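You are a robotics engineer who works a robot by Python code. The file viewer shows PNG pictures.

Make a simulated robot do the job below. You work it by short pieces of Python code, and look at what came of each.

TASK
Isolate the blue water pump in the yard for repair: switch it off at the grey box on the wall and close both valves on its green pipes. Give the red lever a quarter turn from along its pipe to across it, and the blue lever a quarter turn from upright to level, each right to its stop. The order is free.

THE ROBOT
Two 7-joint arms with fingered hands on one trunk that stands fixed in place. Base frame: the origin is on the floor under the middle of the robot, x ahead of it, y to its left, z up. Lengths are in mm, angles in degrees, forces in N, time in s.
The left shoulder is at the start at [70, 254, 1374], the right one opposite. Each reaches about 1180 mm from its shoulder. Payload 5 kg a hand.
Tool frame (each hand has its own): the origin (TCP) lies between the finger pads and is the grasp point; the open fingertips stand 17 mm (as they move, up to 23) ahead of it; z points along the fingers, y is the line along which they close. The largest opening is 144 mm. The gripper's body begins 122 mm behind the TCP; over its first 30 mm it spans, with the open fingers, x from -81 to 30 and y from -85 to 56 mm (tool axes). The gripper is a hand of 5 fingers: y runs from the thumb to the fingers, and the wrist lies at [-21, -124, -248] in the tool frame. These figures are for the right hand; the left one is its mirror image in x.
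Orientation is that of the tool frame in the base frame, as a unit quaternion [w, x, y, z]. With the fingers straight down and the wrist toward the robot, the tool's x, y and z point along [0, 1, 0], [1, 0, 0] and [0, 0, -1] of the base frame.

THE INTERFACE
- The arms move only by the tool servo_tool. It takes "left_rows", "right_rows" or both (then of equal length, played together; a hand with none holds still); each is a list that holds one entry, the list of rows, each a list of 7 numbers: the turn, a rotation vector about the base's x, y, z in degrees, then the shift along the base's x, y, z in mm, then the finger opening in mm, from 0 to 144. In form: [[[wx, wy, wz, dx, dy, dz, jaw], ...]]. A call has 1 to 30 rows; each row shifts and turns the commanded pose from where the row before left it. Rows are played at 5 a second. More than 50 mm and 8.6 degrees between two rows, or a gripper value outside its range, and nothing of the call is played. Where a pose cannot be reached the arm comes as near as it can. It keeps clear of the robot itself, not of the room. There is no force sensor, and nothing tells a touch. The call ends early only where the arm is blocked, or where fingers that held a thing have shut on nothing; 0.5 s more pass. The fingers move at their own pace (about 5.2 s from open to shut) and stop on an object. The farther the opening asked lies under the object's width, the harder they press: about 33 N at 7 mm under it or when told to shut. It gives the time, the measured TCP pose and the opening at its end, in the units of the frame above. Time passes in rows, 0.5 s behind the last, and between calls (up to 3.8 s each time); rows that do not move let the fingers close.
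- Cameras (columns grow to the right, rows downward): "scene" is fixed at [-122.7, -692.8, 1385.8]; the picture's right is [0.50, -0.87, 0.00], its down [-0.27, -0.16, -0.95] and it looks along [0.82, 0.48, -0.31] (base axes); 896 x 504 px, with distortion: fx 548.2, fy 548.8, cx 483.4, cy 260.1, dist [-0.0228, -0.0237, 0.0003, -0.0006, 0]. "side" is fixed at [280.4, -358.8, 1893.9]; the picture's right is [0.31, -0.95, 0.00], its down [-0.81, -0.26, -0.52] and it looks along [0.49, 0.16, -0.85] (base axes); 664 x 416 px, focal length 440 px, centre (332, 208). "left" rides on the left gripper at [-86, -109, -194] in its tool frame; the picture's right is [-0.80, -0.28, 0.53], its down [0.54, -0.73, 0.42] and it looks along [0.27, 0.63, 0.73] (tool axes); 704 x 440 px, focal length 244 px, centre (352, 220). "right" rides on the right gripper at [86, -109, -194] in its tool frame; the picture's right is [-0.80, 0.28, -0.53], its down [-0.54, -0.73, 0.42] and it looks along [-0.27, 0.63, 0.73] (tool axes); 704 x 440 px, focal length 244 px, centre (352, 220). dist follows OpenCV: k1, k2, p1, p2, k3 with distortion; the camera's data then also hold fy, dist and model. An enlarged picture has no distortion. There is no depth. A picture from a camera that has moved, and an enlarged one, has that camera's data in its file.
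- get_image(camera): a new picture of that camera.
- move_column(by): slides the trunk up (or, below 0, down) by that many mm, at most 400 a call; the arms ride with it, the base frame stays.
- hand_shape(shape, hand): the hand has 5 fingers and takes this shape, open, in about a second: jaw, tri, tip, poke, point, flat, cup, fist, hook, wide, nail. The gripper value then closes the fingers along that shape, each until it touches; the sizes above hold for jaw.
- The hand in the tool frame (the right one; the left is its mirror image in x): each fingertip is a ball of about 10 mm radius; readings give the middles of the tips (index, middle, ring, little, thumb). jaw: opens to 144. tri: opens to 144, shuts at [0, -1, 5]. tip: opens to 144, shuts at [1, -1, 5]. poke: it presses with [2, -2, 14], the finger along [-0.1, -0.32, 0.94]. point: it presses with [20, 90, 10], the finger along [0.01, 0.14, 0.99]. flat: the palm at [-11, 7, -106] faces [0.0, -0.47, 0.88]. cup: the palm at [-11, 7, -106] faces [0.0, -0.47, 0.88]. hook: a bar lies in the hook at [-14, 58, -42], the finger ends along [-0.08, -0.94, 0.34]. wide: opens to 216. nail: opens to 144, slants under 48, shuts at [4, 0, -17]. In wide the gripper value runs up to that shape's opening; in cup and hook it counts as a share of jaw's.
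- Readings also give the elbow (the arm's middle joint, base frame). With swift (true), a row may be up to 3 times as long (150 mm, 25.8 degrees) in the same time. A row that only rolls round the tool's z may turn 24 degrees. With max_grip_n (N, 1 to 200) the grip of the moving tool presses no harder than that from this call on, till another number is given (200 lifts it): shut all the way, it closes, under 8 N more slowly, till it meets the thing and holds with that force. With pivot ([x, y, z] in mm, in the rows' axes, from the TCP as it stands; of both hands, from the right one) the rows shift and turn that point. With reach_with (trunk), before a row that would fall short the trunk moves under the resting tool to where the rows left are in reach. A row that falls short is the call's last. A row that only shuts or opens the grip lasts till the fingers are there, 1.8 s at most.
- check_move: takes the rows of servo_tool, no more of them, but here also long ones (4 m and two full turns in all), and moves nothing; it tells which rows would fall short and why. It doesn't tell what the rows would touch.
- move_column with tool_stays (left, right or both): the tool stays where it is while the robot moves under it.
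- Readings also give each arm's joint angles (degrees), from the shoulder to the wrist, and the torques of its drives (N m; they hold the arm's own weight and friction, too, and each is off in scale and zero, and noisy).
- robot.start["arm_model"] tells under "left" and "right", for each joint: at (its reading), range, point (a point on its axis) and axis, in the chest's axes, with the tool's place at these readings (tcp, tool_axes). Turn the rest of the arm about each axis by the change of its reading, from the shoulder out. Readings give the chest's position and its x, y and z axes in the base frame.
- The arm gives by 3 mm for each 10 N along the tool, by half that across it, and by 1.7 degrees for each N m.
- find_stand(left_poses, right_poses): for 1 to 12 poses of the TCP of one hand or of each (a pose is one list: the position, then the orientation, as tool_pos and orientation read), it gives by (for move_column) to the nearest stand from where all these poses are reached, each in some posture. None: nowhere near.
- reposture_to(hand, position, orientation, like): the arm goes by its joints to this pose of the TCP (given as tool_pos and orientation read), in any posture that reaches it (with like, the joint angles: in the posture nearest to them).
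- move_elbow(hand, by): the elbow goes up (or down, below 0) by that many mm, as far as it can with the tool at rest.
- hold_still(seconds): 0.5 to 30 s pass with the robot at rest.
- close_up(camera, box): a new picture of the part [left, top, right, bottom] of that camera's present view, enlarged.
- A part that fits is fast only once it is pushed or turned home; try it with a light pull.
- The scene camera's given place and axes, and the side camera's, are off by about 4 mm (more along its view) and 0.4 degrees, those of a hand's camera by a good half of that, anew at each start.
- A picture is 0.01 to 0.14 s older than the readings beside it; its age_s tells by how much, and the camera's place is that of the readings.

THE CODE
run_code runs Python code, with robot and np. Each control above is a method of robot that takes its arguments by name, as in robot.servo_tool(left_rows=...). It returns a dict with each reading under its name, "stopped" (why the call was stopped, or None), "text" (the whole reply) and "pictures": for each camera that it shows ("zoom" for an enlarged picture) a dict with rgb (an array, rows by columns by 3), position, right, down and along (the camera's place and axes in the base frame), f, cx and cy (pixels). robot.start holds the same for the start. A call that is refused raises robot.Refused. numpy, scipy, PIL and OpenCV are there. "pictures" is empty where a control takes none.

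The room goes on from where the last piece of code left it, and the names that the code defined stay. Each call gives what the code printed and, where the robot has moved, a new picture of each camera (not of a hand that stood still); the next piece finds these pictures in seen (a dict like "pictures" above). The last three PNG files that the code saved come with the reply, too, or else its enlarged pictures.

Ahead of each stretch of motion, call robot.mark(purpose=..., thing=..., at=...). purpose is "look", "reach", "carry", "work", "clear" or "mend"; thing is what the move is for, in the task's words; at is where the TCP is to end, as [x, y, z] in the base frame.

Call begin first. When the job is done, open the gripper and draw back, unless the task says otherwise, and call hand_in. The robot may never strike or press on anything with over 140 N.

Request:
begin()

```text
The code runs in /workdir/runs/start0.
t: 0.0
left_tool_pos: [830.5, 70.7, 1350.0]
left_orientation: [-0.001, 0.707, 0.707, 0.0]
left_width: 143.7
left_shape: jaw
left_fingertips: [[-8.8, 80.7, 5.1], [16.2, 82.1, 6.3], [38.5, 83.5, -0.1], [61.0, 79.5, -27.1], [0.1, -83.1, 3.2]]
left_joint angles: [73.3, 9.1, -31.1, 89.9, 27.5, -115.9, 34.6]
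left_joint torques: [34.44, -1.45, 6.99, 11.53, -2.01, 2.43, -0.51]
left_elbow: [526.1, 311.4, 1270.8]
right_tool_pos: [660.1, -534.0, 1329.8]
right_orientation: [-0.001, 0.707, 0.707, 0.0]
right_width: 143.6
right_shape: jaw
right_fingertips: [[9.9, 81.2, 5.1], [-15.9, 81.9, 6.7], [-38.9, 82.7, 0.1], [-60.5, 79.4, -25.6], [-0.4, -83.8, 2.4]]
right_joint angles: [-2.0, 115.4, 9.5, 108.4, 100.9, -54.1, 25.8]
right_joint torques: [30.5, 32.75, 8.63, -4.17, -1.67, 2.52, 0.6]
right_elbow: [110.3, -672.8, 1578.1]
trunk travel left (down, up): [-471.0, 469.0]
chest position: [7.1, -2.4, 1373.4]
chest axes: [[1.0, 0.0, -0.0055], [0.0, 1.0, 0.0023], [0.0055, -0.0023, 1.0]]
at 0 s; pictures: scene, right, left, side
```

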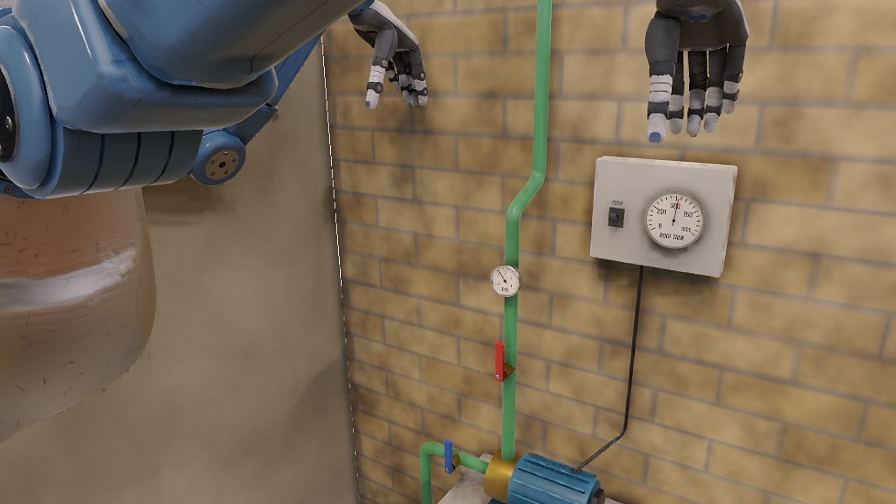

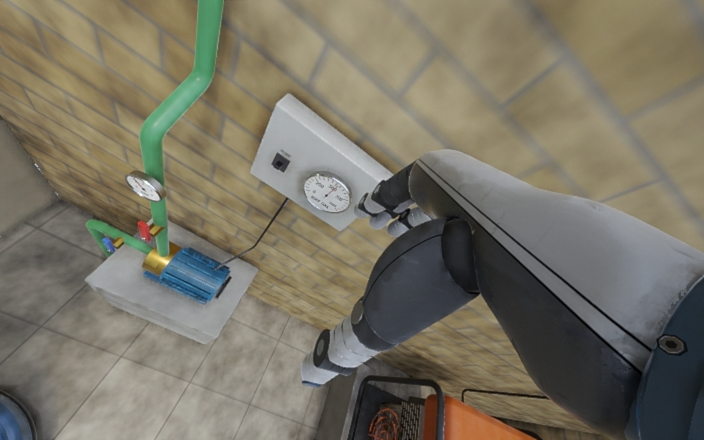

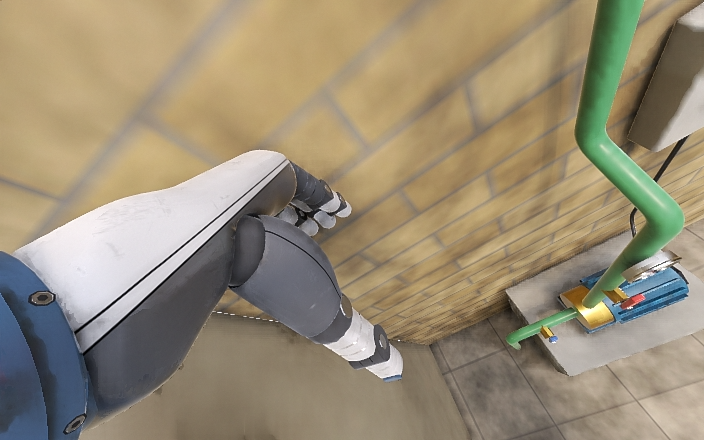

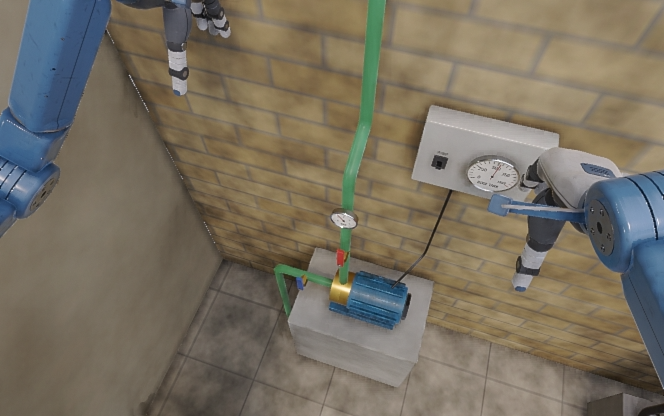

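```python
from PIL import Image
import json
print(robot.start.keys())
print(robot.start['arm_model'])
for k,p in robot.start['pictures'].items():
    print(k,{a:(b if a!='rgb' else b.shape) for a,b in p.items()})
Z={}
def zoom(name,cam,box):
    r=robot.close_up(camera=cam,box=box)
    p=r['pictures']['zoom']; Z[name]=p
    Image.fromarray(p['rgb']).save(name+'.png')
    print(name,{a:(b if a!='rgb' else b.shape) for a,b in p.items()})
    return p
zoom('sw_scene','scene',[586,190,656,240])
zoom('red_scene','scene',[465,330,545,395])
zoom('blue_scene','scene',[415,425,495,485])
```

```text
dict_keys(['stopped', 'text', 't', 'left_tool_pos', 'left_orientation', 'left_width', 'left_shape', 'left_fingertips', 'left_joint angles', 'left_joint torques', 'left_elbow', 'right_tool_pos', 'right_orientation', 'right_width', 'right_shape', 'right_fingertips', 'right_joint angles', 'right_joint torques', 'right_elbow', 'trunk travel left (down, up)', 'chest position', 'chest axes', 'pictures', 'arm_model'])
{'left': {'at': [73.33, 9.12, -31.15, 89.89, 27.46, -115.87, 34.64], 'range': [[-66.0, 170.0], [-23.0, 147.0], [-147.0, 147.0], [2.0, 144.0], [-164.0, 164.0], [-115.0, 115.0], [-172.0, 172.0]], 'point': [[62.5, 174.8, 0.4], [62.5, 256.8, 0.2], [195.5, 279.0, -38.9], [517.1, 312.8, -102.0], [594.8, 248.1, -1.4], [689.3, 98.7, 233.2], [722.8, 98.6, 189.6]], 'axis': [[0.0, -1.0, 0.0023], [0.2816, 0.0022, 0.9595], [-0.9474, -0.1579, 0.2784], [-0.0155, -0.8462, -0.5326], [-0.3215, 0.5086, -0.7987], [-0.4503, -0.8241, -0.3435], [-0.6092, 0.0023, 0.793]], 'slides': [False, False, False, False, False, False, False], 'tcp': [815.9, 76.6, -13.8], 'tool_axes': [[-0.0005, 1.0, -0.0033], [1.0, 0.0005, 0.0093], [0.0093, -0.0033, -1.0]]}, 'right': {'at': [-1.99, 115.39, 9.51, 108.35, 100.92,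 -54.07, 25.81], 'range': [[-66.0, 170.0], [-23.0, 147.0], [-147.0, 147.0], [2.0, 144.0], [-164.0, 164.0], [-115.0, 115.0], [-172.0, 172.0]], 'point': [[62.5, -168.6, 1.2], [62.5, -250.6, 1.4], [64.2, -377.3, 61.8], [103.2, -670.5, 207.1], [243.9, -651.2, 219.8], [518.9, -547.9, 213.5], [552.4, -548.1, 169.9]], 'axis': [[0.0, -1.0, 0.0023], [-0.9996, 0.0001, 0.0293], [0.0126, -0.9024, 0.4306], [-0.139, 0.4249, 0.8945], [0.9359, 0.3516, -0.0216], [0.3442, -0.8995, 0.269], [0.6101, -0.0035, -0.7923]], 'slides': [False, False, False, False, False, False, False], 'tcp': [645.7, -527.6, -33.5], 'tool_axes': [[0.0008, 1.0, -0.0038], [0.9999, -0.0008, 0.0104], [0.0104, -0.0038, -0.9999]]}}
scene {'position': array([-122.7, -692.8, 1385.8]), 'right': array([ 0.5008, -0.8656,  0.    ]), 'down': array([-0.2714, -0.157 , -0.9496]), 'along': array([ 0.8219,  0.4755, -0.3136]), 'f': 548.2, 'cx': 483.4, 'cy': 260.1, 'fy': 548.8, 'dist': array([-0.0228, -0.0237,  0.0003, -0.0006,  0.    ]), 'model': 'radial', 'age_s': 0.059, 'rgb': (504, 896, 3)}
right {'position': array([ 551. , -449. , 1522.5]), 'right': array([ 0.2837, -0.7958,  0.535 ]), 'down': array([-0.7262, -0.5426, -0.4222]), 'along': array([ 0.6263, -0.2687, -0.7319]), 'f': 243.5, 'cx': 352.0, 'cy': 220.0, 'age_s': 0.03, 'rgb': (440, 704, 3)}
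left {'position': array([ 722.3,  -16.5, 1546.5]), 'right': array([-0.2859, -0.7955, -0.5343]), 'down': array([-0.7253,  0.5441, -0.4219]), 'along': array([ 0.6262,  0.2669, -0.7326]), 'f': 243.5, 'cx': 352.0, 'cy': 220.0, 'age_s': 0.046, 'rgb': (440, 704, 3)}
side {'position': array([ 280.4, -358.8, 1893.9]), 'right': array([ 0.3077, -0.9515,  0.    ]), 'down': array([-0.8126, -0.2628, -0.5201]), 'along': array([ 0.4949,  0.1601, -0.8541]), 'f': 440.1, 'cx': 332.0, 'cy': 208.0, 'age_s': 0.085, 'rgb': (416, 664, 3)}
sw_scene {'position': array([-122.7, -692.8, 1385.8]), 'right': array([ 0.5008, -0.8656,  0.    ]), 'down': array([-0.2714, -0.157 , -0.9496]), 'along': array([ 0.8219,  0.4755, -0.3136]), 'f': 5521.5, 'cx': -941.8, 'cy': 707.7, 'age_s': 0.07, 'rgb': (506, 896, 3)}
red_scene {'position': array([-122.7, -692.8, 1385.8]), 'right': array([ 0.5008, -0.8656,  0.    ]), 'down': array([-0.2714, -0.157 , -0.9496]), 'along': array([ 0.8219,  0.4755, -0.3136]), 'f': 4250.3, 'cx': 280.1, 'cy': -541.4, 'age_s': 0.065, 'rgb': (506, 896, 3)}
blue_scene {'position': array([-122.7, -692.8, 1385.8]), 'right': array([ 0.5008, -0.8656,  0.    ]), 'down': array([-0.2714, -0.157 , -0.9496]), 'along': array([ 0.8219,  0.4755, -0.3136]), 'f': 4573.3, 'cx': 685.3, 'cy': -1377.1, 'age_s': 0.06, 'rgb': (506, 896, 3)}
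at 3 s; pictures: sw_scene.png, red_scene.png, blue_scene.png
```

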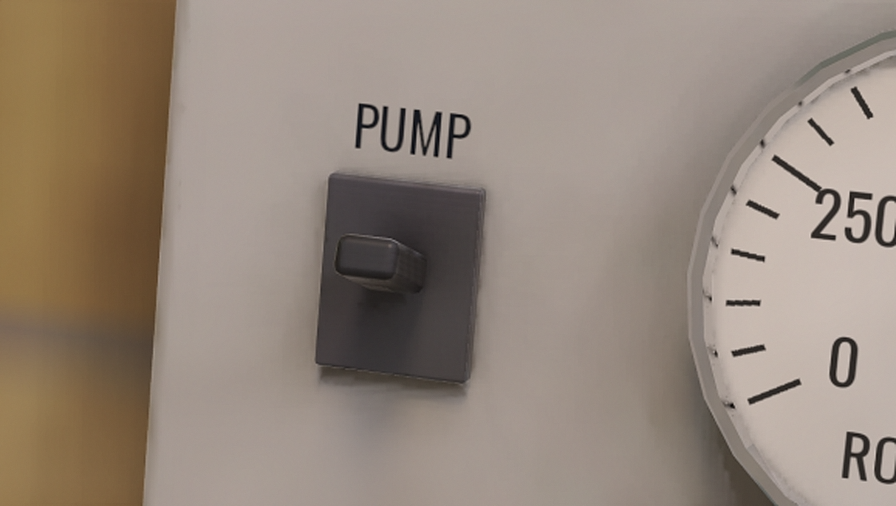

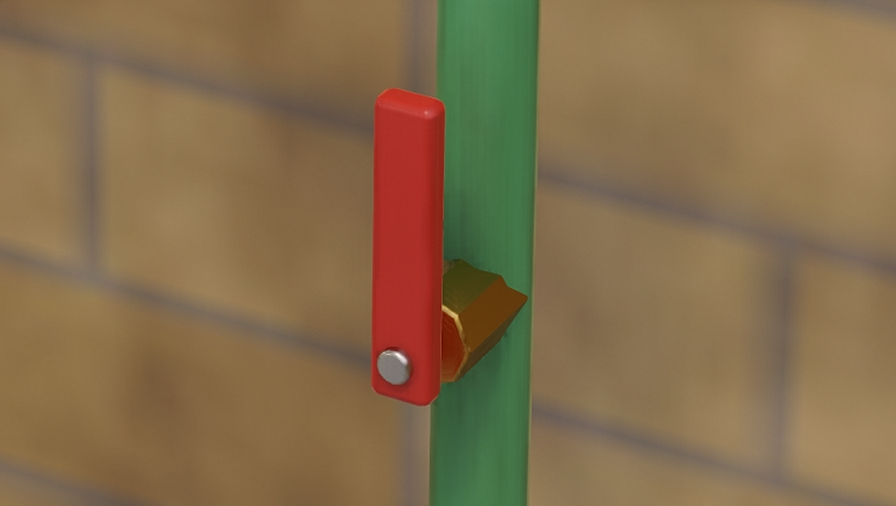

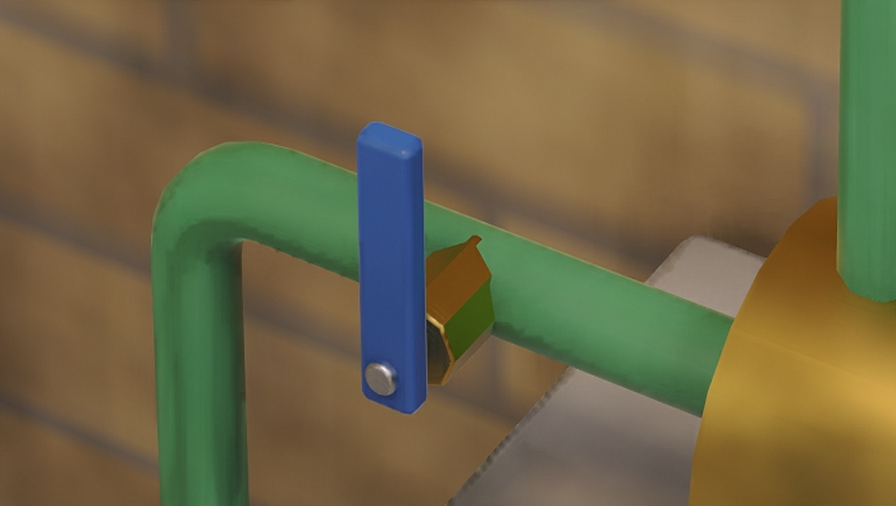

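```python
zoom('sw_side','side',[415,143,465,178])
zoom('red_side','side',[316,240,366,275])
zoom('blue_side','side',[277,265,327,300])
```

```text
sw_side {'position': array([ 280.4, -358.8, 1893.9]), 'right': array([ 0.3077, -0.9515,  0.    ]), 'down': array([-0.8126, -0.2628, -0.5201]), 'along': array([ 0.4949,  0.1601, -0.8541]), 'f': 5231.0, 'cx': -951.7, 'cy': 772.6, 'age_s': 0.076, 'rgb': (416, 664, 3)}
red_side {'position': array([ 280.4, -358.8, 1893.9]), 'right': array([ 0.3077, -0.9515,  0.    ]), 'down': array([-0.8126, -0.2628, -0.5201]), 'along': array([ 0.4949,  0.1601, -0.8541]), 'f': 5231.0, 'cx': 225.0, 'cy': -380.3, 'age_s': 0.095, 'rgb': (416, 664, 3)}
blue_side {'position': array([ 280.4, -358.8, 1893.9]), 'right': array([ 0.3077, -0.9515,  0.    ]), 'down': array([-0.8126, -0.2628, -0.5201]), 'along': array([ 0.4949,  0.1601, -0.8541]), 'f': 5231.0, 'cx': 688.6, 'cy': -677.5, 'age_s': 0.104, 'rgb': (416, 664, 3)}
at 5 s; pictures: sw_side.png, red_side.png, blue_side.png
```

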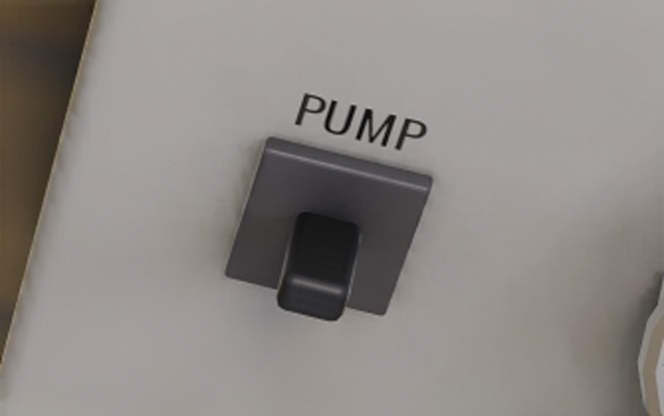

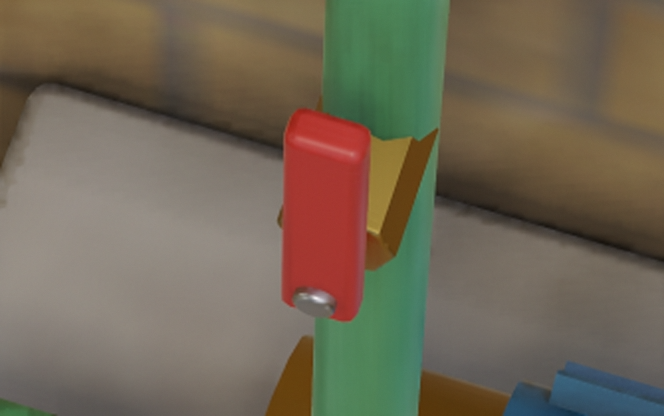

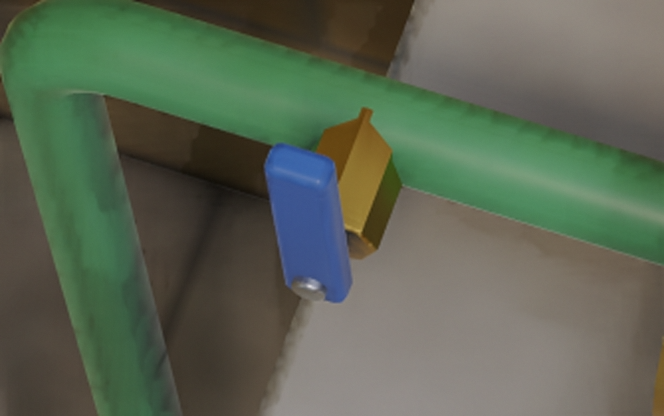

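```python
zoom('sw_r','right',[255,142,310,180])
zoom('red_r','right',[120,212,175,250])
zoom('blue_r','right',[85,226,140,264])
```

```text
sw_r {'position': array([ 551. , -449.4, 1522.4]), 'right': array([ 0.2843, -0.7963,  0.5339]), 'down': array([-0.7267, -0.5422, -0.4219]), 'along': array([ 0.6255, -0.2679, -0.7328]), 'f': 2819.1, 'cx': 1156.7, 'cy': 903.2, 'age_s': 0.053, 'rgb': (440, 704, 3)}
red_r {'position': array([ 551. , -449.4, 1522.4]), 'right': array([ 0.2843, -0.7963,  0.5339]), 'down': array([-0.7266, -0.5423, -0.4219]), 'along': array([ 0.6255, -0.268 , -0.7328]), 'f': 2819.1, 'cx': 2719.9, 'cy': 92.6, 'age_s': 0.039, 'rgb': (440, 704, 3)}
blue_r {'position': array([ 551. , -449.4, 1522.4]), 'right': array([ 0.2843, -0.7963,  0.5339]), 'down': array([-0.7266, -0.5423, -0.4219]), 'along': array([ 0.6255, -0.268 , -0.7328]), 'f': 2819.1, 'cx': 3125.2, 'cy': -69.5, 'age_s': 0.054, 'rgb': (440, 704, 3)}
at 6 s; pictures: sw_r.png, red_r.png, blue_r.png
```

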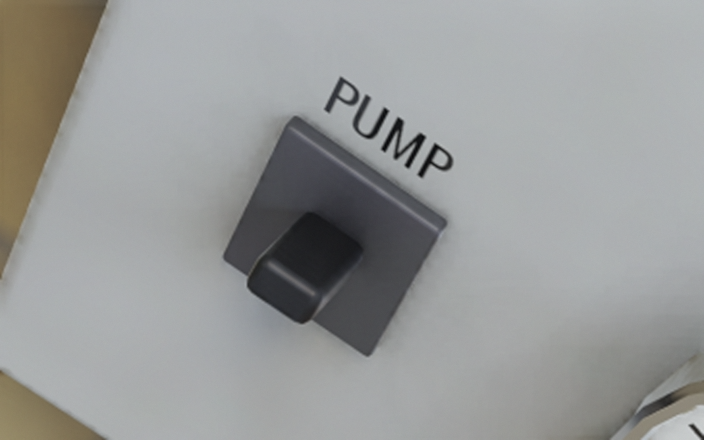

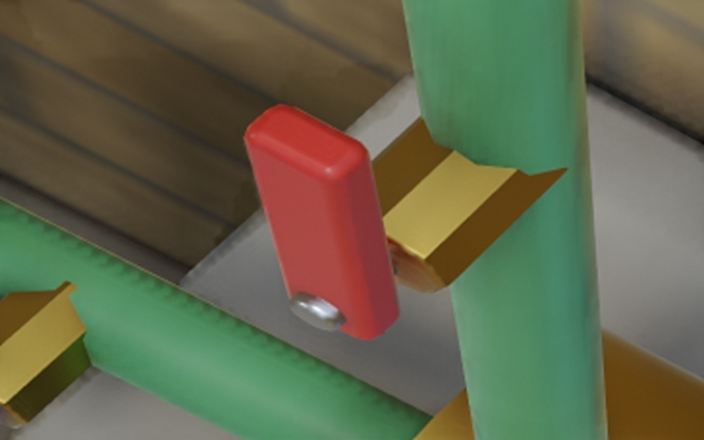

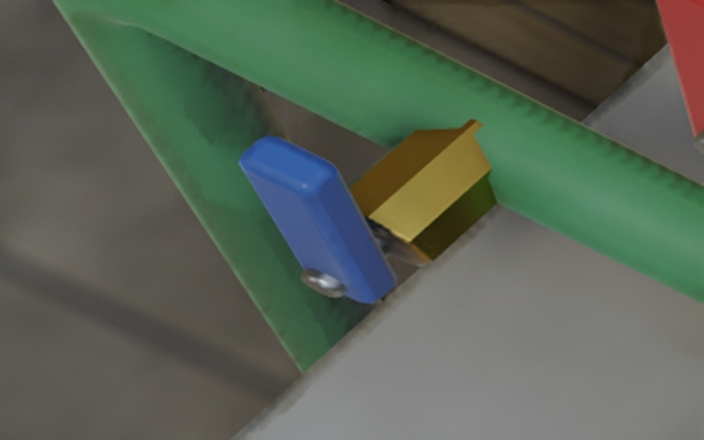

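```python
zoom('red_l','left',[598,280,660,320])
zoom('blue_l','left',[520,313,580,353])
zoom('pump_side','side',[260,230,450,390])
```

```text
red_l {'position': array([ 722.2,  -16.9, 1546.3]), 'right': array([-0.2864, -0.795 , -0.5348]), 'down': array([-0.7257,  0.5445, -0.4206]), 'along': array([ 0.6255,  0.2678, -0.7329]), 'f': 2678.2, 'cx': -2695.0, 'cy': -660.0, 'age_s': 0.048, 'rgb': (440, 704, 3)}
blue_l {'position': array([ 722.2,  -16.9, 1546.3]), 'right': array([-0.2864, -0.795 , -0.5349]), 'down': array([-0.7257,  0.5445, -0.4206]), 'along': array([ 0.6255,  0.2678, -0.7329]), 'f': 2678.2, 'cx': -1826.0, 'cy': -1023.0, 'age_s': 0.033, 'rgb': (440, 704, 3)}
pump_side {'position': array([ 280.4, -358.8, 1893.9]), 'right': array([ 0.3077, -0.9515,  0.    ]), 'down': array([-0.8126, -0.2628, -0.5201]), 'along': array([ 0.4949,  0.1601, -0.8541]), 'f': 1144.3, 'cx': 272.2, 'cy': -57.2, 'age_s': 0.124, 'rgb': (416, 664, 3)}
at 7 s; pictures: red_l.png, blue_l.png, pump_side.png
```

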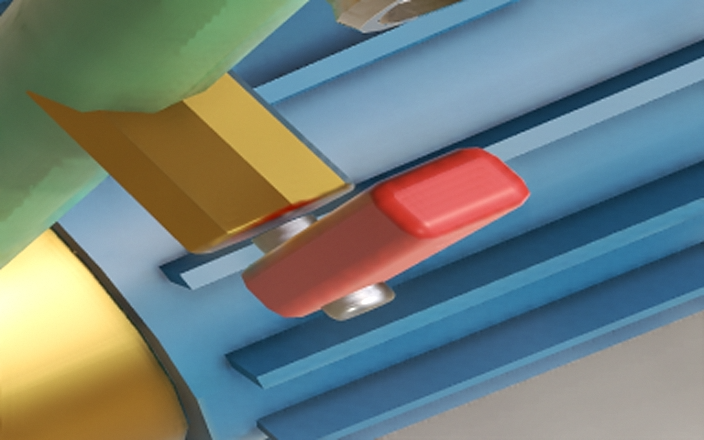

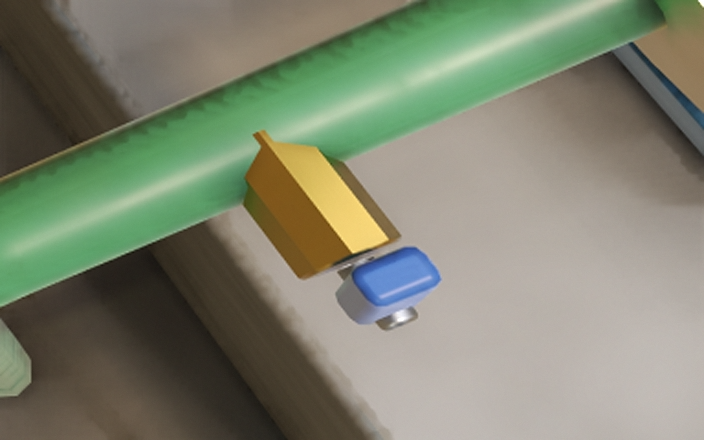

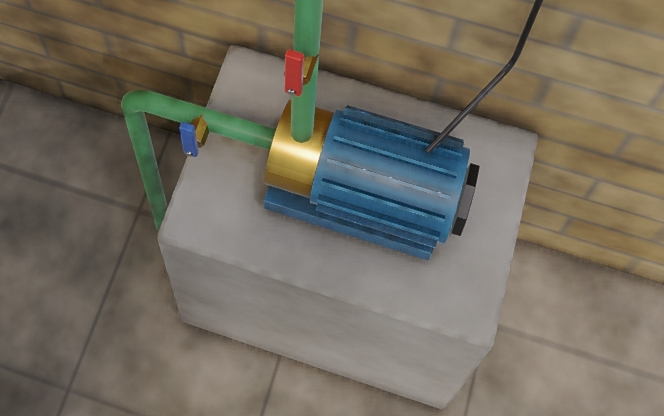

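```python
import cv2
np.set_printoptions(precision=1,suppress=True)
def ray(p,uv):
    if 'dist' in p and p.get('dist') is not None:
        K=np.array([[p['f'],0,p['cx']],[0,p.get('fy',p['f']),p['cy']],[0,0,1]])
        x,y=cv2.undistortPoints(np.array([[uv]],float),K,np.array(p['dist']))[0,0]
    else:
        x=(uv[0]-p['cx'])/p['f']; y=(uv[1]-p['cy'])/p['f']
    d=x*p['right']+y*p['down']+p['along']
    return np.array(p['position'],float),d/np.linalg.norm(d)
def proj(p,X):
    v=np.array(X,float)-p['position']
    x=v@p['right']/(v@p['along']); y=v@p['down']/(v@p['along'])
    if 'dist' in p and p.get('dist') is not None:
        k1,k2,p1,p2,k3=p['dist']; r2=x*x+y*y; s=1+k1*r2+k2*r2*r2
        x,y=x*s+2*p1*x*y+p2*(r2+2*x*x), y*s+p1*(r2+2*y*y)+2*p2*x*y
    return np.array([p['cx']+p['f']*x,p['cy']+p.get('fy',p['f'])*y])
def tri(obs,name=''):
    A=np.zeros((3,3));b=np.zeros(3);R=[]
    for p,uv in obs:
        if isinstance(p,str): p=Z[p]
        o,d=ray(p,uv);M=np.eye(3)-np.outer(d,d);A+=M;b+=M@o;R.append((o,M))
    X=np.linalg.solve(A,b)
    print(name,X,'res',np.array([np.linalg.norm(M@(X-o)) for o,M in R]))
    return X
for k,p in robot.start['pictures'].items(): Z[k+'0']=p
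rb=tri([('red_scene',(392,367)),('red_side',(313,304)),('red_r',(315,313)),('red_l',(362,308))],'red bolt')
rt=tri([('red_scene',(410,101)),('red_side',(328,132)),('red_r',(305,137)),('red_l',(452,190))],'red top')
bb=tri([('blue_scene',(378,379)),('blue_side',(308,291)),('blue_r',(321,285)),('blue_l',(398,322))],'blue bolt')
bt=tri([('blue_scene',(391,137)),('blue_side',(301,162)),('blue_r',(288,162)),('blue_l',(396,275))],'blue top')
p1=tri([('sw_scene',(330,176)),('sw_side',(266,146)),('sw_r',(291,123))],'plate TL')
p2=tri([('sw_scene',(483,191)),('sw_side',(431,187)),('sw_r',(441,230))],'plate TR')
p3=tri([('sw_scene',(316,364)),('sw_side',(225,275)),('sw_r',(223,259))],'plate BL')
p4=tri([('sw_scene',(466,383)),('sw_side',(384,316)),('sw_r',(369,356))],'plate BR')
tt=tri([('sw_scene',(364,258)),('sw_side',(311,301)),('sw_r',(281,295))],'toggle tip centre')
tb=tri([('sw_scene',(426,256)),('sw_side',(360,226)),('sw_r',(362,248))],'toggle base top right')
tri([('scene0',(504,281)),('side0',(343,219)),('right0',(143,187))],'gauge')
tri([('scene0',(674,221)),('side0',(492,176)),('right0',(326,194))],'box gauge')
tri([('scene0',(596,160)),('side0',(427,120)),('right0',(276,103))],'box TL front')
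tri([('scene0',(590,256)),('side0',(412,179)),('right0',(250,172))],'box BL front')
tri([('scene0',(604,156)),('side0',(432,105)),('right0',(289,93))],'box TL back')
tri([('side0',(289,319)),('right0',(86,279)),('left0',(569,375))],'plinth FL')
tri([('side0',(316,248)),('left0',(506,290))],'plinth BL')
tri([('side0',(418,360)),('right0',(215,337))],'plinth FR')
tri([('side0',(434,281)),('right0',(258,269))],'plinth BR')
tri([('scene0',(428,448)),('side0',(279,269)),('right0',(91,225)),('left0',(512,339))],'elbow of pipe')
```

```text
red bolt [ 739.8 -232.   814.2] res [3.9 2.2 3.4 1.7]
red top [ 747.4 -231.9  888.1] res [3.5 2.  2.4 2.3]
blue bolt [ 739.2 -102.2  533.4] res [4.8 2.8 4.7 1.5]
blue top [ 746.9 -102.3  607.4] res [4.1 2.9 4.  1.6]
plate TL [ 903.1 -386.3 1150.1] res [3.5 0.9 2.7]
plate TR [ 902.2 -416.1 1150.9] res [3.3 1.  2.5]
plate BL [ 901.8 -386.4 1113. ] res [3.3 1.  2.7]
plate BR [ 901.5 -416.1 1113.4] res [3.4 0.8 2.7]
toggle tip centre [ 878.6 -401.2 1140.8] res [3.3 1.  2.7]
toggle base top right [ 900.9 -406.5 1137.3] res [3.2 1.  2.5]
gauge [ 769.5 -226.3 1010.4] res [2.6 2.1 2.3]
box gauge [ 893.9 -511.3 1141.6] res [3.4 1.1 2.4]
box TL front [ 911.8 -350.2 1238.4] res [3.4 2.4 1.1]
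box BL front [ 905.9 -352.9 1044.7] res [3.9 1.4 2.5]
box TL back [ 952.3 -352.5 1241.5] res [3.2 1.5 1.7]
plinth FL [657.9 -88.7 449. ] res [5.  5.  2.9]
plinth BL [937.5 -87.7 453.6] res [2.8 2.8]
plinth FR [ 647.6 -515.4  509.8] res [0.5 0.5]
plinth BR [ 936.6 -519.8  460.9] res [2.8 2.8]
elbow of pipe [787.9  -9.3 525.3] res [1.3 3.3 5.5 1.1]
at 7 s; pictures: none, as the robot has not moved
```

```python
from scipy.spatial.transform import Rotation as Rot
from scipy.optimize import least_squares
OBS={
'rb':[('red_scene',(392,367)),('red_side',(313,304)),('red_r',(315,313)),('red_l',(362,308))],
'rt':[('red_scene',(410,101)),('red_side',(328,132)),('red_r',(305,137)),('red_l',(452,190))],
'bb':[('blue_scene',(378,379)),('blue_side',(308,291)),('blue_r',(321,285)),('blue_l',(398,322))],
'bt':[('blue_scene',(391,137)),('blue_side',(301,162)),('blue_r',(288,162)),('blue_l',(396,275))],
'p1':[('sw_scene',(330,176)),('sw_side',(266,146)),('sw_r',(291,123))],
'p2':[('sw_scene',(483,191)),('sw_side',(431,187)),('sw_r',(441,230))],
'p3':[('sw_scene',(316,364)),('sw_side',(225,275)),('sw_r',(223,259))],
'p4':[('sw_scene',(466,383)),('sw_side',(384,316)),('sw_r',(369,356))],
'tt':[('sw_scene',(364,258)),('sw_side',(311,301)),('sw_r',(281,295))]}
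def camof(n):
    for s,c in (('scene','scene'),('side','side'),('_r','right'),('right','right'),('_l','left'),('left','left')):
        if s in n: return c
CAMS=['scene','side','right','left']; SIG={'scene':(4,.4),'side':(4,.4),'right':(2.3,.23),'left':(2.3,.23)}
def corr(p,e):
    q=dict(p);B=np.array([p['right'],p['down'],p['along']]).T
    B2=B@Rot.from_rotvec(np.radians(e[3:])).as_matrix()
    q['position']=p['position']+B@e[:3];q['right'],q['down'],q['along']=B2.T
    return q
def bundle(OBS,known={}):
    import io,contextlib
    names=list(OBS)
    with contextlib.redirect_stdout(io.StringIO()):
        X0=[known[n][0] if n in known else tri(OBS[n]) for n in names]
    def f(v):
        E=v[:24].reshape(4,6);X=v[24:].reshape(-1,3);r=[]
        for c,e in zip(CAMS,E): r+=list(e[:3]/SIG[c][0])+list(e[3:]/SIG[c][1])
        for n,x in zip(names,X):
            if n in known: r+=list((x-known[n][0])/known[n][1])
            for pn,uv in OBS[n]:
                c=camof(pn);q=corr(Z[pn],E[CAMS.index(c)])
                d=(x-q['position'])@q['along']
                r+=list((proj(q,x)-uv)*d/q['f']/(0.6 if c in('scene','side') else 0.9))
        return np.array(r)
    s=least_squares(f,np.r_[np.zeros(24),np.ravel(X0)])
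    sd=np.sqrt(np.diag(np.linalg.inv(s.jac.T@s.jac)))[24:].reshape(-1,3)
    E=dict(zip(CAMS,s.x[:24].reshape(4,6)));P=dict(zip(names,s.x[24:].reshape(-1,3)))
    print('cost',round(s.cost,1))
    for c in E: print(c,np.round(E[c],2).tolist())
    for n,d in zip(names,sd): print(n,P[n],d)
    return E,P
E,P=bundle(OBS)
def q2R(q): return Rot.from_quat([q[1],q[2],q[3],q[0]])
def R2q(R): x,y,z,w=R.as_quat(); return [w,x,y,z]
Rdown=Rot.from_matrix(np.array([[0,1,0],[1,0,0],[0,0,-1]]).T)
def ori(pitch,yaw=0,roll=0): # pitch: tool z below the horizontal
    return Rot.from_euler('x',roll,degrees=True)*Rot.from_euler('z',yaw,degrees=True)*Rot.from_euler('y',-(90-pitch),degrees=True)*Rdown
TIP=np.array([20,88.6,0.])
def rows_between(poses,jaw):
    out=[]
    for (p0,R0),(p1,R1) in zip(poses[:-1],poses[1:]):
        out.append([*map(float,np.degrees((R1*R0.inv()).as_rotvec())),*map(float,p1-p0),float(jaw)])
    return out
def tp(tip,R): return (np.array(tip,float)-R.apply(TIP),R)
st=robot.start
cur=(np.array(st['right_tool_pos']),q2R(st['right_orientation']))
R=ori(42)
poses=[cur]+[tp(t,R) for t in [(880,-401,1170),(880,-401,1135),(800,-401,1130),(690,-300,980),(700,-200,880),(750,-200,876),(750,-294,834),(680,-280,834),(690,-70,600),(750,-70,595),(750,-164,553),(680,-164,600)]]
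r=robot.check_move(right_rows=[rows_between(poses,144)])
print(r)
# floor corner / side wall
o,d=ray(Z['side0'],(222,258));print('corner',o+d*(-o[2]/d[2]))
```

```text
cost 2.3
scene [0.26, -0.95, -1.48, 0.11, 0.21, -0.16]
side [0.86, -0.25, 1.02, -0.06, 0.05, -0.13]
right [0.15, -0.62, -0.03, 0.05, -0.15, 0.12]
left [0.28, 0.74, 0.15, 0.08, 0.04, -0.0]
rb [ 739.7 -233.2  817.6] [2.8 2.5 4.8]
rt [ 747.2 -233.1  891.1] [2.7 2.4 4.4]
bb [ 739.2 -104.2  538.2] [3.5 3.3 7.2]
bt [ 746.9 -104.3  611.9] [3.3 3.1 6.6]
p1 [ 900.2 -387.9 1154.6] [3.9 2.2 4.1]
p2 [ 899.6 -417.5 1155.1] [3.9 2.3 4.1]
p3 [ 899.1 -388.1 1117.5] [3.8 2.3 4.2]
p4 [ 899.  -417.6 1117.7] [3.8 2.3 4.2]
tt [ 876.1 -402.6 1145.1] [3.7 2.2 4. ]
{'stopped': None, 'text': 'right hand would fall short: row 4, 5, 6, 7, 8, 9, 10, 11, 12 (row 4: joint 1 at its end (1 is at the shoulder); short by 127.0 mm and 0.0 degrees; another posture of the arm reaches the last pose; with reach_with the robot looks for a place from which the rows are in reach)\nright fingertips at the last pose, as now bent (base frame): [[677.0, -173.0, 593.0], [678.0, -198.0, 593.0], [674.0, -221.0, 598.0], [653.0, -243.0, 613.0], [566.0, -182.0, 472.0]]', 'right hand would fall short': 'row 4, 5, 6, 7, 8, 9, 10, 11, 12 (row 4: joint 1 at its end (1 is at the shoulder); short by 127.0 mm and 0.0 degrees; another posture of the arm reaches the last pose; with reach_with the robot looks for a place from which the rows are in reach)', 'right fingertips at the last pose, as now bent (base frame)': [[677.0, -173.0, 593.0], [678.0, -198.0, 593.0], [674.0, -221.0, 598.0], [653.0, -243.0, 613.0], [566.0, -182.0, 472.0]], 'pictures': {}}
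corner [955.8 404.5   0. ]
at 9 s; pictures: scene, side
```

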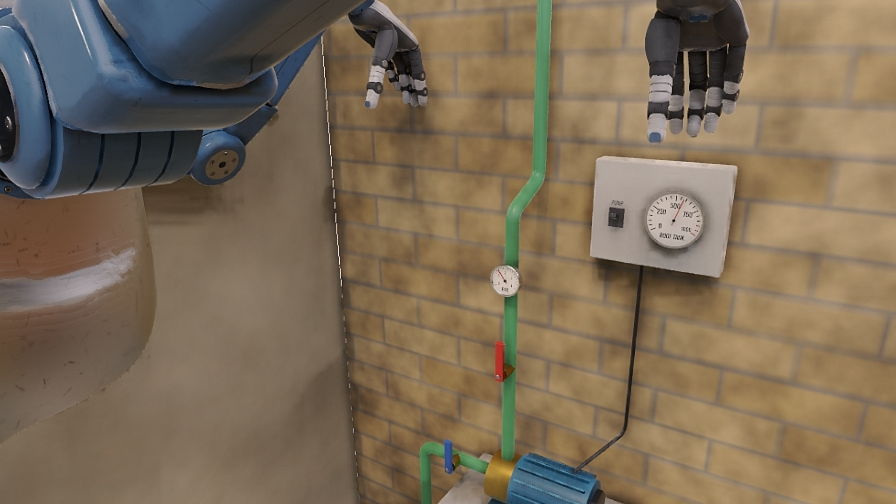

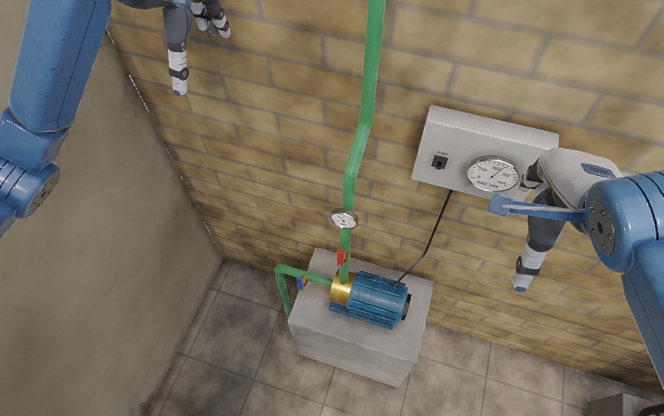

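```python
AM=robot.start['arm_model']['right']
CP=np.array(st['chest position']);CA=np.array(st['chest axes']).T
def fk(q,AM=AM,CP=CP):
    Rm=np.eye(3);t=np.zeros(3);pts=[]
    for i in range(7):
        a=np.array(AM['axis'][i]);a=a/np.linalg.norm(a);p=np.array(AM['point'][i])
        pts.append(CP+CA@(Rm@p+t))
        Ri=Rot.from_rotvec(a*np.radians(q[i]-AM['at'][i])).as_matrix()
        t=t+Rm@(p-Ri@p);Rm=Rm@Ri
    return CP+CA@(Rm@np.array(AM['tcp'])+t),Rot.from_matrix(CA@Rm@np.array(AM['tool_axes']).T),np.array(pts)
q0=np.array(st['right_joint angles']);print(fk(q0)[0],fk(q0)[2])
lo,hi=np.array(AM['range']).T
def ik(p,R,qs,w=0.02):
    def f(q):
        a,b,_=fk(q);return np.r_[a-p,5*np.degrees((b*R.inv()).as_rotvec()),w*(q-qs)]
    s=least_squares(f,np.clip(qs,lo+1,hi-1),bounds=(lo,hi),max_nfev=40);return s.x,np.linalg.norm(s.fun[:6])
R=ori(42)
pre=tp((858,-402,1180),R)
for seed in ([0,70,10,105,100,-30,20],[10,50,10,105,100,-30,20]):
    q,e=ik(*pre,np.array(seed,float));print('pre',q,round(e,1),'elbow',fk(q)[2][3],'wrist',fk(q)[2][5])
    for s in (.25,.5,.75,.9):
        a,b,pts=fk(q0+s*(q-q0));print('   ',s,'tip',a+b.apply(TIP),'elbow',pts[3])
    for t in [(690,-300,980),(750,-200,876),(750,-294,834),(750,-70,595),(750,-164,553)]:
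        q,e=ik(*tp(t,R),q);print(t,q,round(e,1),'elbow',fk(q)[2][3],'wrist',fk(q)[2][5])
```

```text
[ 652.3 -529.7 1334.7] [[  69.6 -171.  1373.9]
 [  69.6 -253.  1373.9]
 [  71.7 -379.8 1434. ]
 [ 111.5 -673.3 1578.5]
 [ 252.2 -654.  1590.3]
 [ 527.1 -550.5 1582.5]
 [ 560.3 -550.6 1538.7]]
pre [  7.3  29.5   6.1 116.7  19.2 -39.2  12.7] 0.0 elbow [ 155.6 -486.5  975.9] wrist [ 531.1 -443.4 1188. ]
    0.25 tip [ 772.3 -536.1 1269.9] elbow [ 104.2 -719.6 1411.2]
    0.5 tip [ 805.6 -519.6 1213.6] elbow [ 110.7 -700.6 1238.8]
    0.75 tip [ 836.1 -470.1 1181.2] elbow [ 129.5 -619.1 1086.4]
    0.9 tip [ 850.7 -430.5 1176.6] elbow [ 144.7 -544.6 1013.9]
(690, -300, 980) [-21.6  11.1   5.3 122.9   6.7 -16.7   5.7] 0.0 elbow [ -67.  -346.3  934.6] wrist [ 363.1 -341.4  988. ]
(750, -200, 876) [-14.   -1.3  -0.3 105.   -0.9  -6.   -0.5] 0.0 elbow [  -9.5 -241.8  911.4] wrist [ 423.1 -241.4  884. ]
(750, -294, 834) [-13.5   9.3   1.4  98.    4.5   0.3   4.9] 0.0 elbow [  -3.8 -329.4  916.6] wrist [ 423.1 -335.4  842. ]
(750, -70, 595) [  3.  -10.4   0.6  44.5   1.4  37.7 -11.5] 0.0 elbow [ 128.8 -168.7  916. ] wrist [ 423.1 -111.4  603. ]
(750, -164, 553) [ 9.1 -3.1 -0.3 29.9  1.5 46.  -3.9] 0.0 elbow [ 178.4 -227.5  918. ] wrist [ 423.1 -205.4  561. ]
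pre [  7.8  25.9   8.3 116.7  21.4 -40.5   7.1] 0.0 elbow [ 160.7 -462.3  963.7] wrist [ 531.1 -443.4 1187.9]
    0.25 tip [ 771.3 -532.2 1271.4] elbow [ 104.1 -720.1 1404.5]
    0.5 tip [ 804.5 -514.5 1216.7] elbow [ 111.8 -696.4 1226. ]
    0.75 tip [ 835.3 -466.6 1184.3] elbow [ 132.7 -605.9 1071. ]
    0.9 tip [ 850.3 -429.  1178.3] elbow [ 149.2 -524.9  999.7]
(690, -300, 980) [-21.5   9.7   6.2 122.9  11.  -16.9   0.5] 0.0 elbow [ -66.7 -335.4  932.4] wrist [ 363.1 -341.4  988. ]
(750, -200, 876) [-14.   -1.8   0.1 105.    3.8  -6.   -5.6] 0.0 elbow [  -9.4 -238.   911.5] wrist [ 423.1 -241.4  883.9]
(750, -294, 834) [-13.5   9.3   1.3  98.    9.4   0.3   0. ] 0.0 elbow [  -3.8 -329.6  916.7] wrist [ 423.1 -335.4  841.9]
(750, -70, 595) [  3.   -9.5  -1.8  44.5   5.1  37.7 -13.2] 0.0 elbow [ 128.9 -174.9  914.9] wrist [ 423.1 -111.4  603. ]
(750, -164, 553) [ 9.1 -2.4 -3.1 29.9  5.  46.  -5. ] 0.0 elbow [ 178.5 -231.6  917.8] wrist [ 423.1 -205.4  561. ]
at 9 s; pictures: none, as the robot has not moved
```

```python
R=ori(42)
pre=tp((852,-402,1182),R)
def ik2(p,R,qs,j2):
    def f(q):
        a,b,_=fk(q);return np.r_[a-p,5*np.degrees((b*R.inv()).as_rotvec()),q[1]-j2]
    s=least_squares(f,np.clip(qs,lo+1,hi-1),bounds=(lo,hi));return s.x
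like=ik2(*pre,np.array([5,45,0,115,25,-35,20.]),45);print(like)
path=[fk(q0+s*(like-q0)) for s in np.linspace(0,1,21)]
mx=max((a+b.apply(TIP))[0] for a,b,_ in path);print('max tip x',mx)
assert mx<860
def show(r):
    global last,cur
    last=r
    cur=(np.array(r['right_tool_pos']),q2R(r['right_orientation']))
    print('t',r['t'],'stopped',r['stopped'],'tcp',cur[0],'q',r['right_orientation'],'w',r['right_width'])
    print(' tips tool',r['right_fingertips']);print(' index base',cur[0]+cur[1].apply(r['right_fingertips'][0]))
    print(' joints',r['right_joint angles'],'torques',r['right_joint torques'],'elbow',r['right_elbow'],'chest',r['chest position'],'left',r['left_tool_pos'])
robot.mark(purpose='reach',thing='pump switch on the grey box',at=[float(v) for v in pre[0]])
r=robot.hand_shape(shape='point',hand='right');show(r)
r=robot.reposture_to(hand='right',position=[float(v) for v in pre[0]],orientation=[float(v) for v in R2q(R)],like=[float(v) for v in like]);show(r)
def zoom_at(name,cam,X,half,p=None):
    if p is None:
        if cam=='right':
            p=dict(position=cur[0]+cur[1].apply([86,-109,-194]),right=cur[1].apply([-.796,.284,-.535]),down=cur[1].apply([-.543,-.726,.422]),along=cur[1].apply([-.268,.626,.732]),f=243.5,cx=352,cy=220)
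        else: p=Z[cam+'0']
    u,v=proj(p,X);h=half*p['f']/((np.array(X)-p['position'])@p['along'])
    H,W=Z[cam+'0']['rgb'].shape[:2]
    box=[int(max(0,u-1.6*h)),int(max(0,v-h)),int(min(W,u+1.6*h)),int(min(H,v+h))]
    q=robot.close_up(camera=cam,box=box)['pictures']['zoom'];Z[name]=q
    Image.fromarray(q['rgb']).save(name+'.png');return q
for c in ('scene','side','right'): zoom_at('a_'+c,c,(868,-402,1160),55)
```

```text
[  6.2  45.   -3.9 117.7   6.9 -35.8  39.4]
max tip x 851.9999999999999
t 10.9 stopped None tcp [ 659.6 -534.2 1330. ] q [-0.002, 0.708, 0.707, -0.001] w 0.0
 tips tool [[19.8, 92.7, -2.6], [-13.5, -9.4, -77.6], [-34.9, -15.2, -83.1], [-51.7, -15.3, -86.5], [25.9, 46.7, -37.9]]
 index base [ 752.3 -514.5 1332.2]
 joints [-2.0, 115.4, 9.5, 108.4, 100.9, -54.1, 25.9] torques [28.51, 32.4, 9.15, -4.7, -1.56, 2.56, 0.59] elbow [110.3, -672.8, 1578.1] chest [6.9, -2.4, 1373.4] left [830.0, 70.6, 1350.0]
t 16.0 stopped None tcp [ 792.9 -422.9 1116.1] q [0.288, 0.646, 0.646, 0.286] w 0.0
 tips tool [[20.4, 88.7, 0.3], [-13.9, -10.2, -81.7], [-34.7, -13.2, -88.9], [-52.5, -14.4, -95.2], [25.7, 43.6, -37.7]]
 index base [ 852.6 -402.4 1181.7]
 joints [10.2, 60.4, -17.6, 119.0, -7.4, -36.7, 67.4] torques [32.2, 26.4, 8.39, 16.34, -2.84, 1.11, 0.7] elbow [144.1, -654.6, 1145.2] chest [7.2, -1.9, 1373.7] left [830.2, 70.7, 1349.8]
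at 17 s; pictures: scene, right, side, a_scene.png, a_side.png, a_right.png
```

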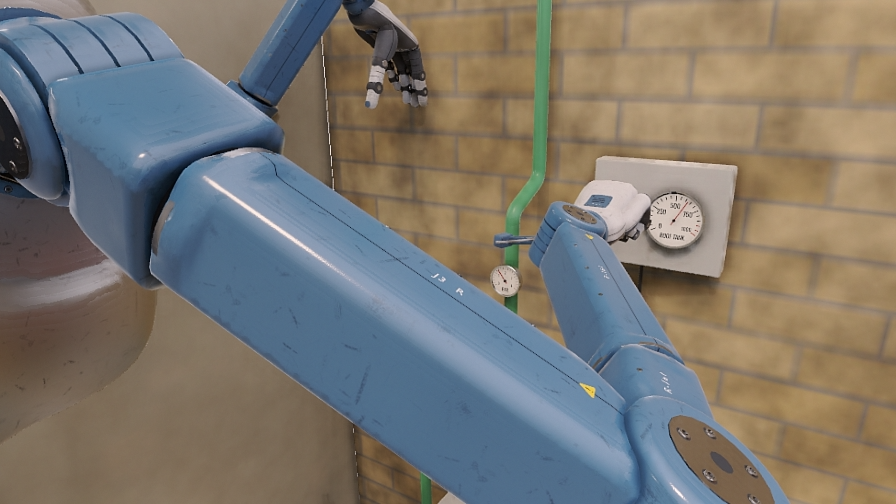

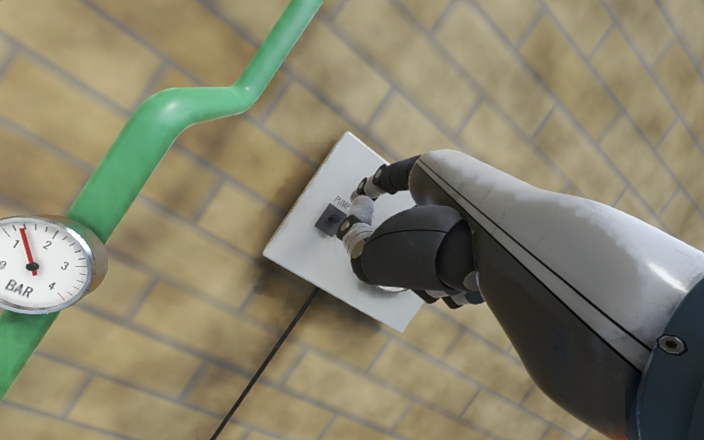

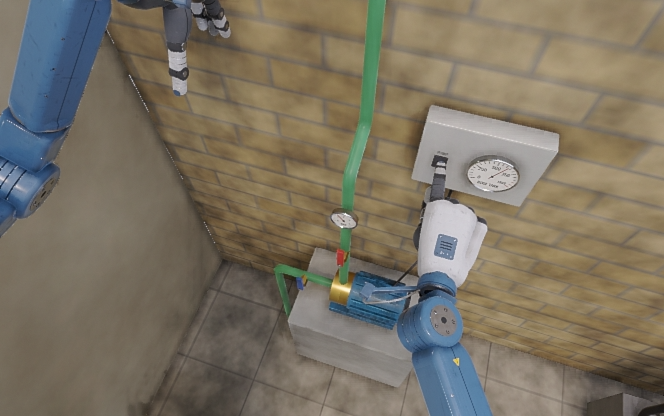

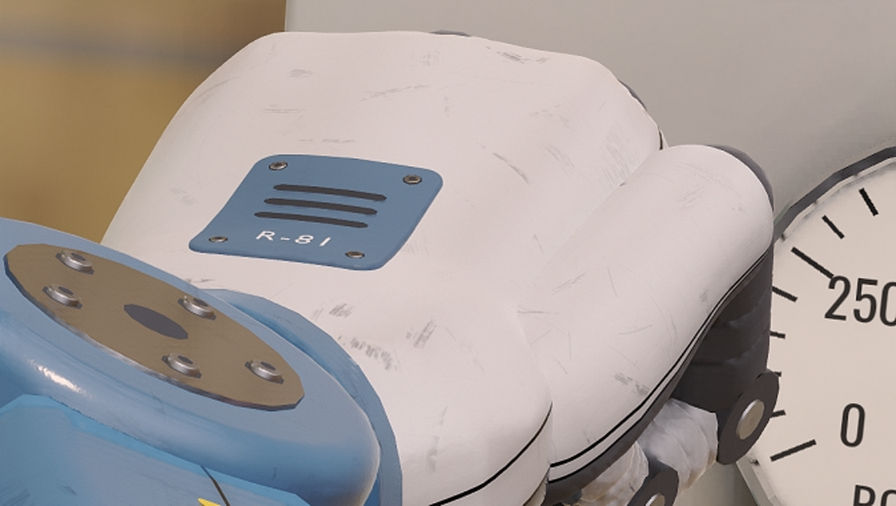

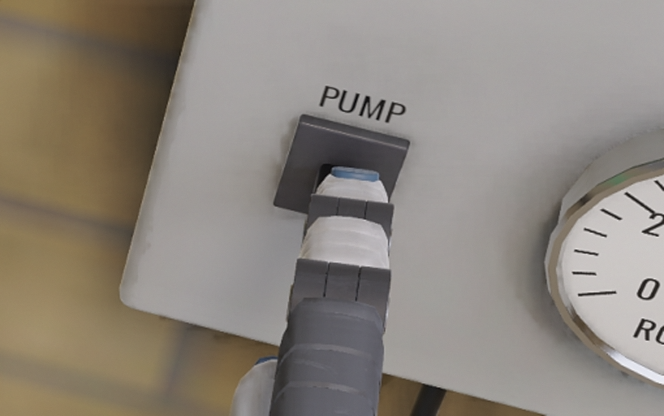

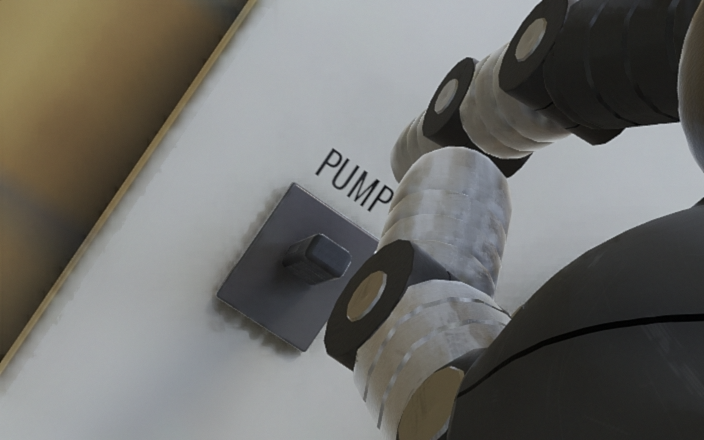

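```python
OBS['p1'].append(('a_right',(294,183)));OBS['p3'].append(('a_right',(218,294)));OBS['p4'].append(('a_right',(305,351)));OBS['tt'].append(('a_right',(329,255)))
E,P=bundle(OBS)
ti=cur[0]+cur[1].apply(last['right_fingertips'][0])
for n in ('a_side','a_right'):
    q=corr(Z[n],E[camof(n)]);print(n,proj(q,ti),proj(q,ti+cur[1].apply([0,1.4,9.9])),'px/mm',q['f']/((ti-q['position'])@q['along']))
```

```text
cost 3.8
scene [0.08, -1.18, -0.98, 0.32, 0.13, -0.23]
side [0.3, -0.55, 1.28, -0.04, 0.03, -0.08]
right [0.26, -0.43, -1.86, 0.17, -0.23, 0.12]
left [0.72, 0.74, -0.96, 0.06, 0.1, 0.04]
rb [ 737.8 -232.6  823.4] [2.4 2.4 2.8]
rt [ 745.3 -232.4  896.5] [2.3 2.3 2.4]
bb [ 737.2 -104.2  546.3] [3.1 3.  4.6]
bt [ 744.8 -104.3  619.4] [2.9 2.9 4.1]
p1 [ 896.2 -386.9 1159.7] [1.6 2.1 2. ]
p2 [ 895.8 -416.3 1160.1] [1.7 2.1 2.1]
p3 [ 895.3 -387.  1122.8] [1.7 2.1 1.9]
p4 [ 895.3 -416.3 1122.8] [1.6 2.1 2. ]
tt [ 872.6 -401.5 1150.1] [1.6 2.  1.9]
a_side [344.2 209.8] [345.7 198.3] px/mm 3.8922442006815614
a_right [419.2 163.4] [399.2 179.2] px/mm 4.150379473855858
at 17 s; pictures: none, as the robot has not moved
```

```python
cmd=pre
def play(poses,**kw):
    global cmd
    rows=rows_between([cmd]+poses,144)
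    r=robot.servo_tool(right_rows=[rows],**kw);cmd=poses[-1];show(r)
    if r['stopped']: print(r['text'])
    return r
def mark(purpose,thing,pose): robot.mark(purpose=purpose,thing=thing,at=[float(v) for v in pose[0]])
ps=[tp(t,R) for t in [(861,-401.3,1180.5),(869,-400.7,1177),(874,-400.5,1172),(876,-400.5,1166),(876,-400.5,1161),(876,-400.5,1156),(876,-400.5,1151),(875.5,-400.5,1146.5)]]
mark('work','pump switch on the grey box',ps[-1])
r=play(ps)
for c in ('side','right'): zoom_at('b_'+c,c,(880,-402,1145),55)
```

```text
t 18.9 stopped None tcp [ 816.4 -420.3 1081. ] q [0.288, 0.645, 0.647, 0.286] w 0.0
 tips tool [[20.2, 88.7, 1.5], [-13.9, -10.2, -81.7], [-34.7, -13.2, -88.9], [-52.5, -14.4, -95.2], [25.7, 43.6, -37.7]]
 index base [ 876.9 -399.8 1145.7]
 joints [11.9, 55.9, -19.7, 114.0, -10.4, -33.8, 66.3] torques [33.86, 24.0, 8.0, 17.18, -2.72, 1.41, 0.67] elbow [157.7, -635.7, 1114.7] chest [7.4, -1.9, 1372.9] left [830.3, 70.9, 1350.0]
at 19 s; pictures: scene, right, side, b_side.png, b_right.png
```

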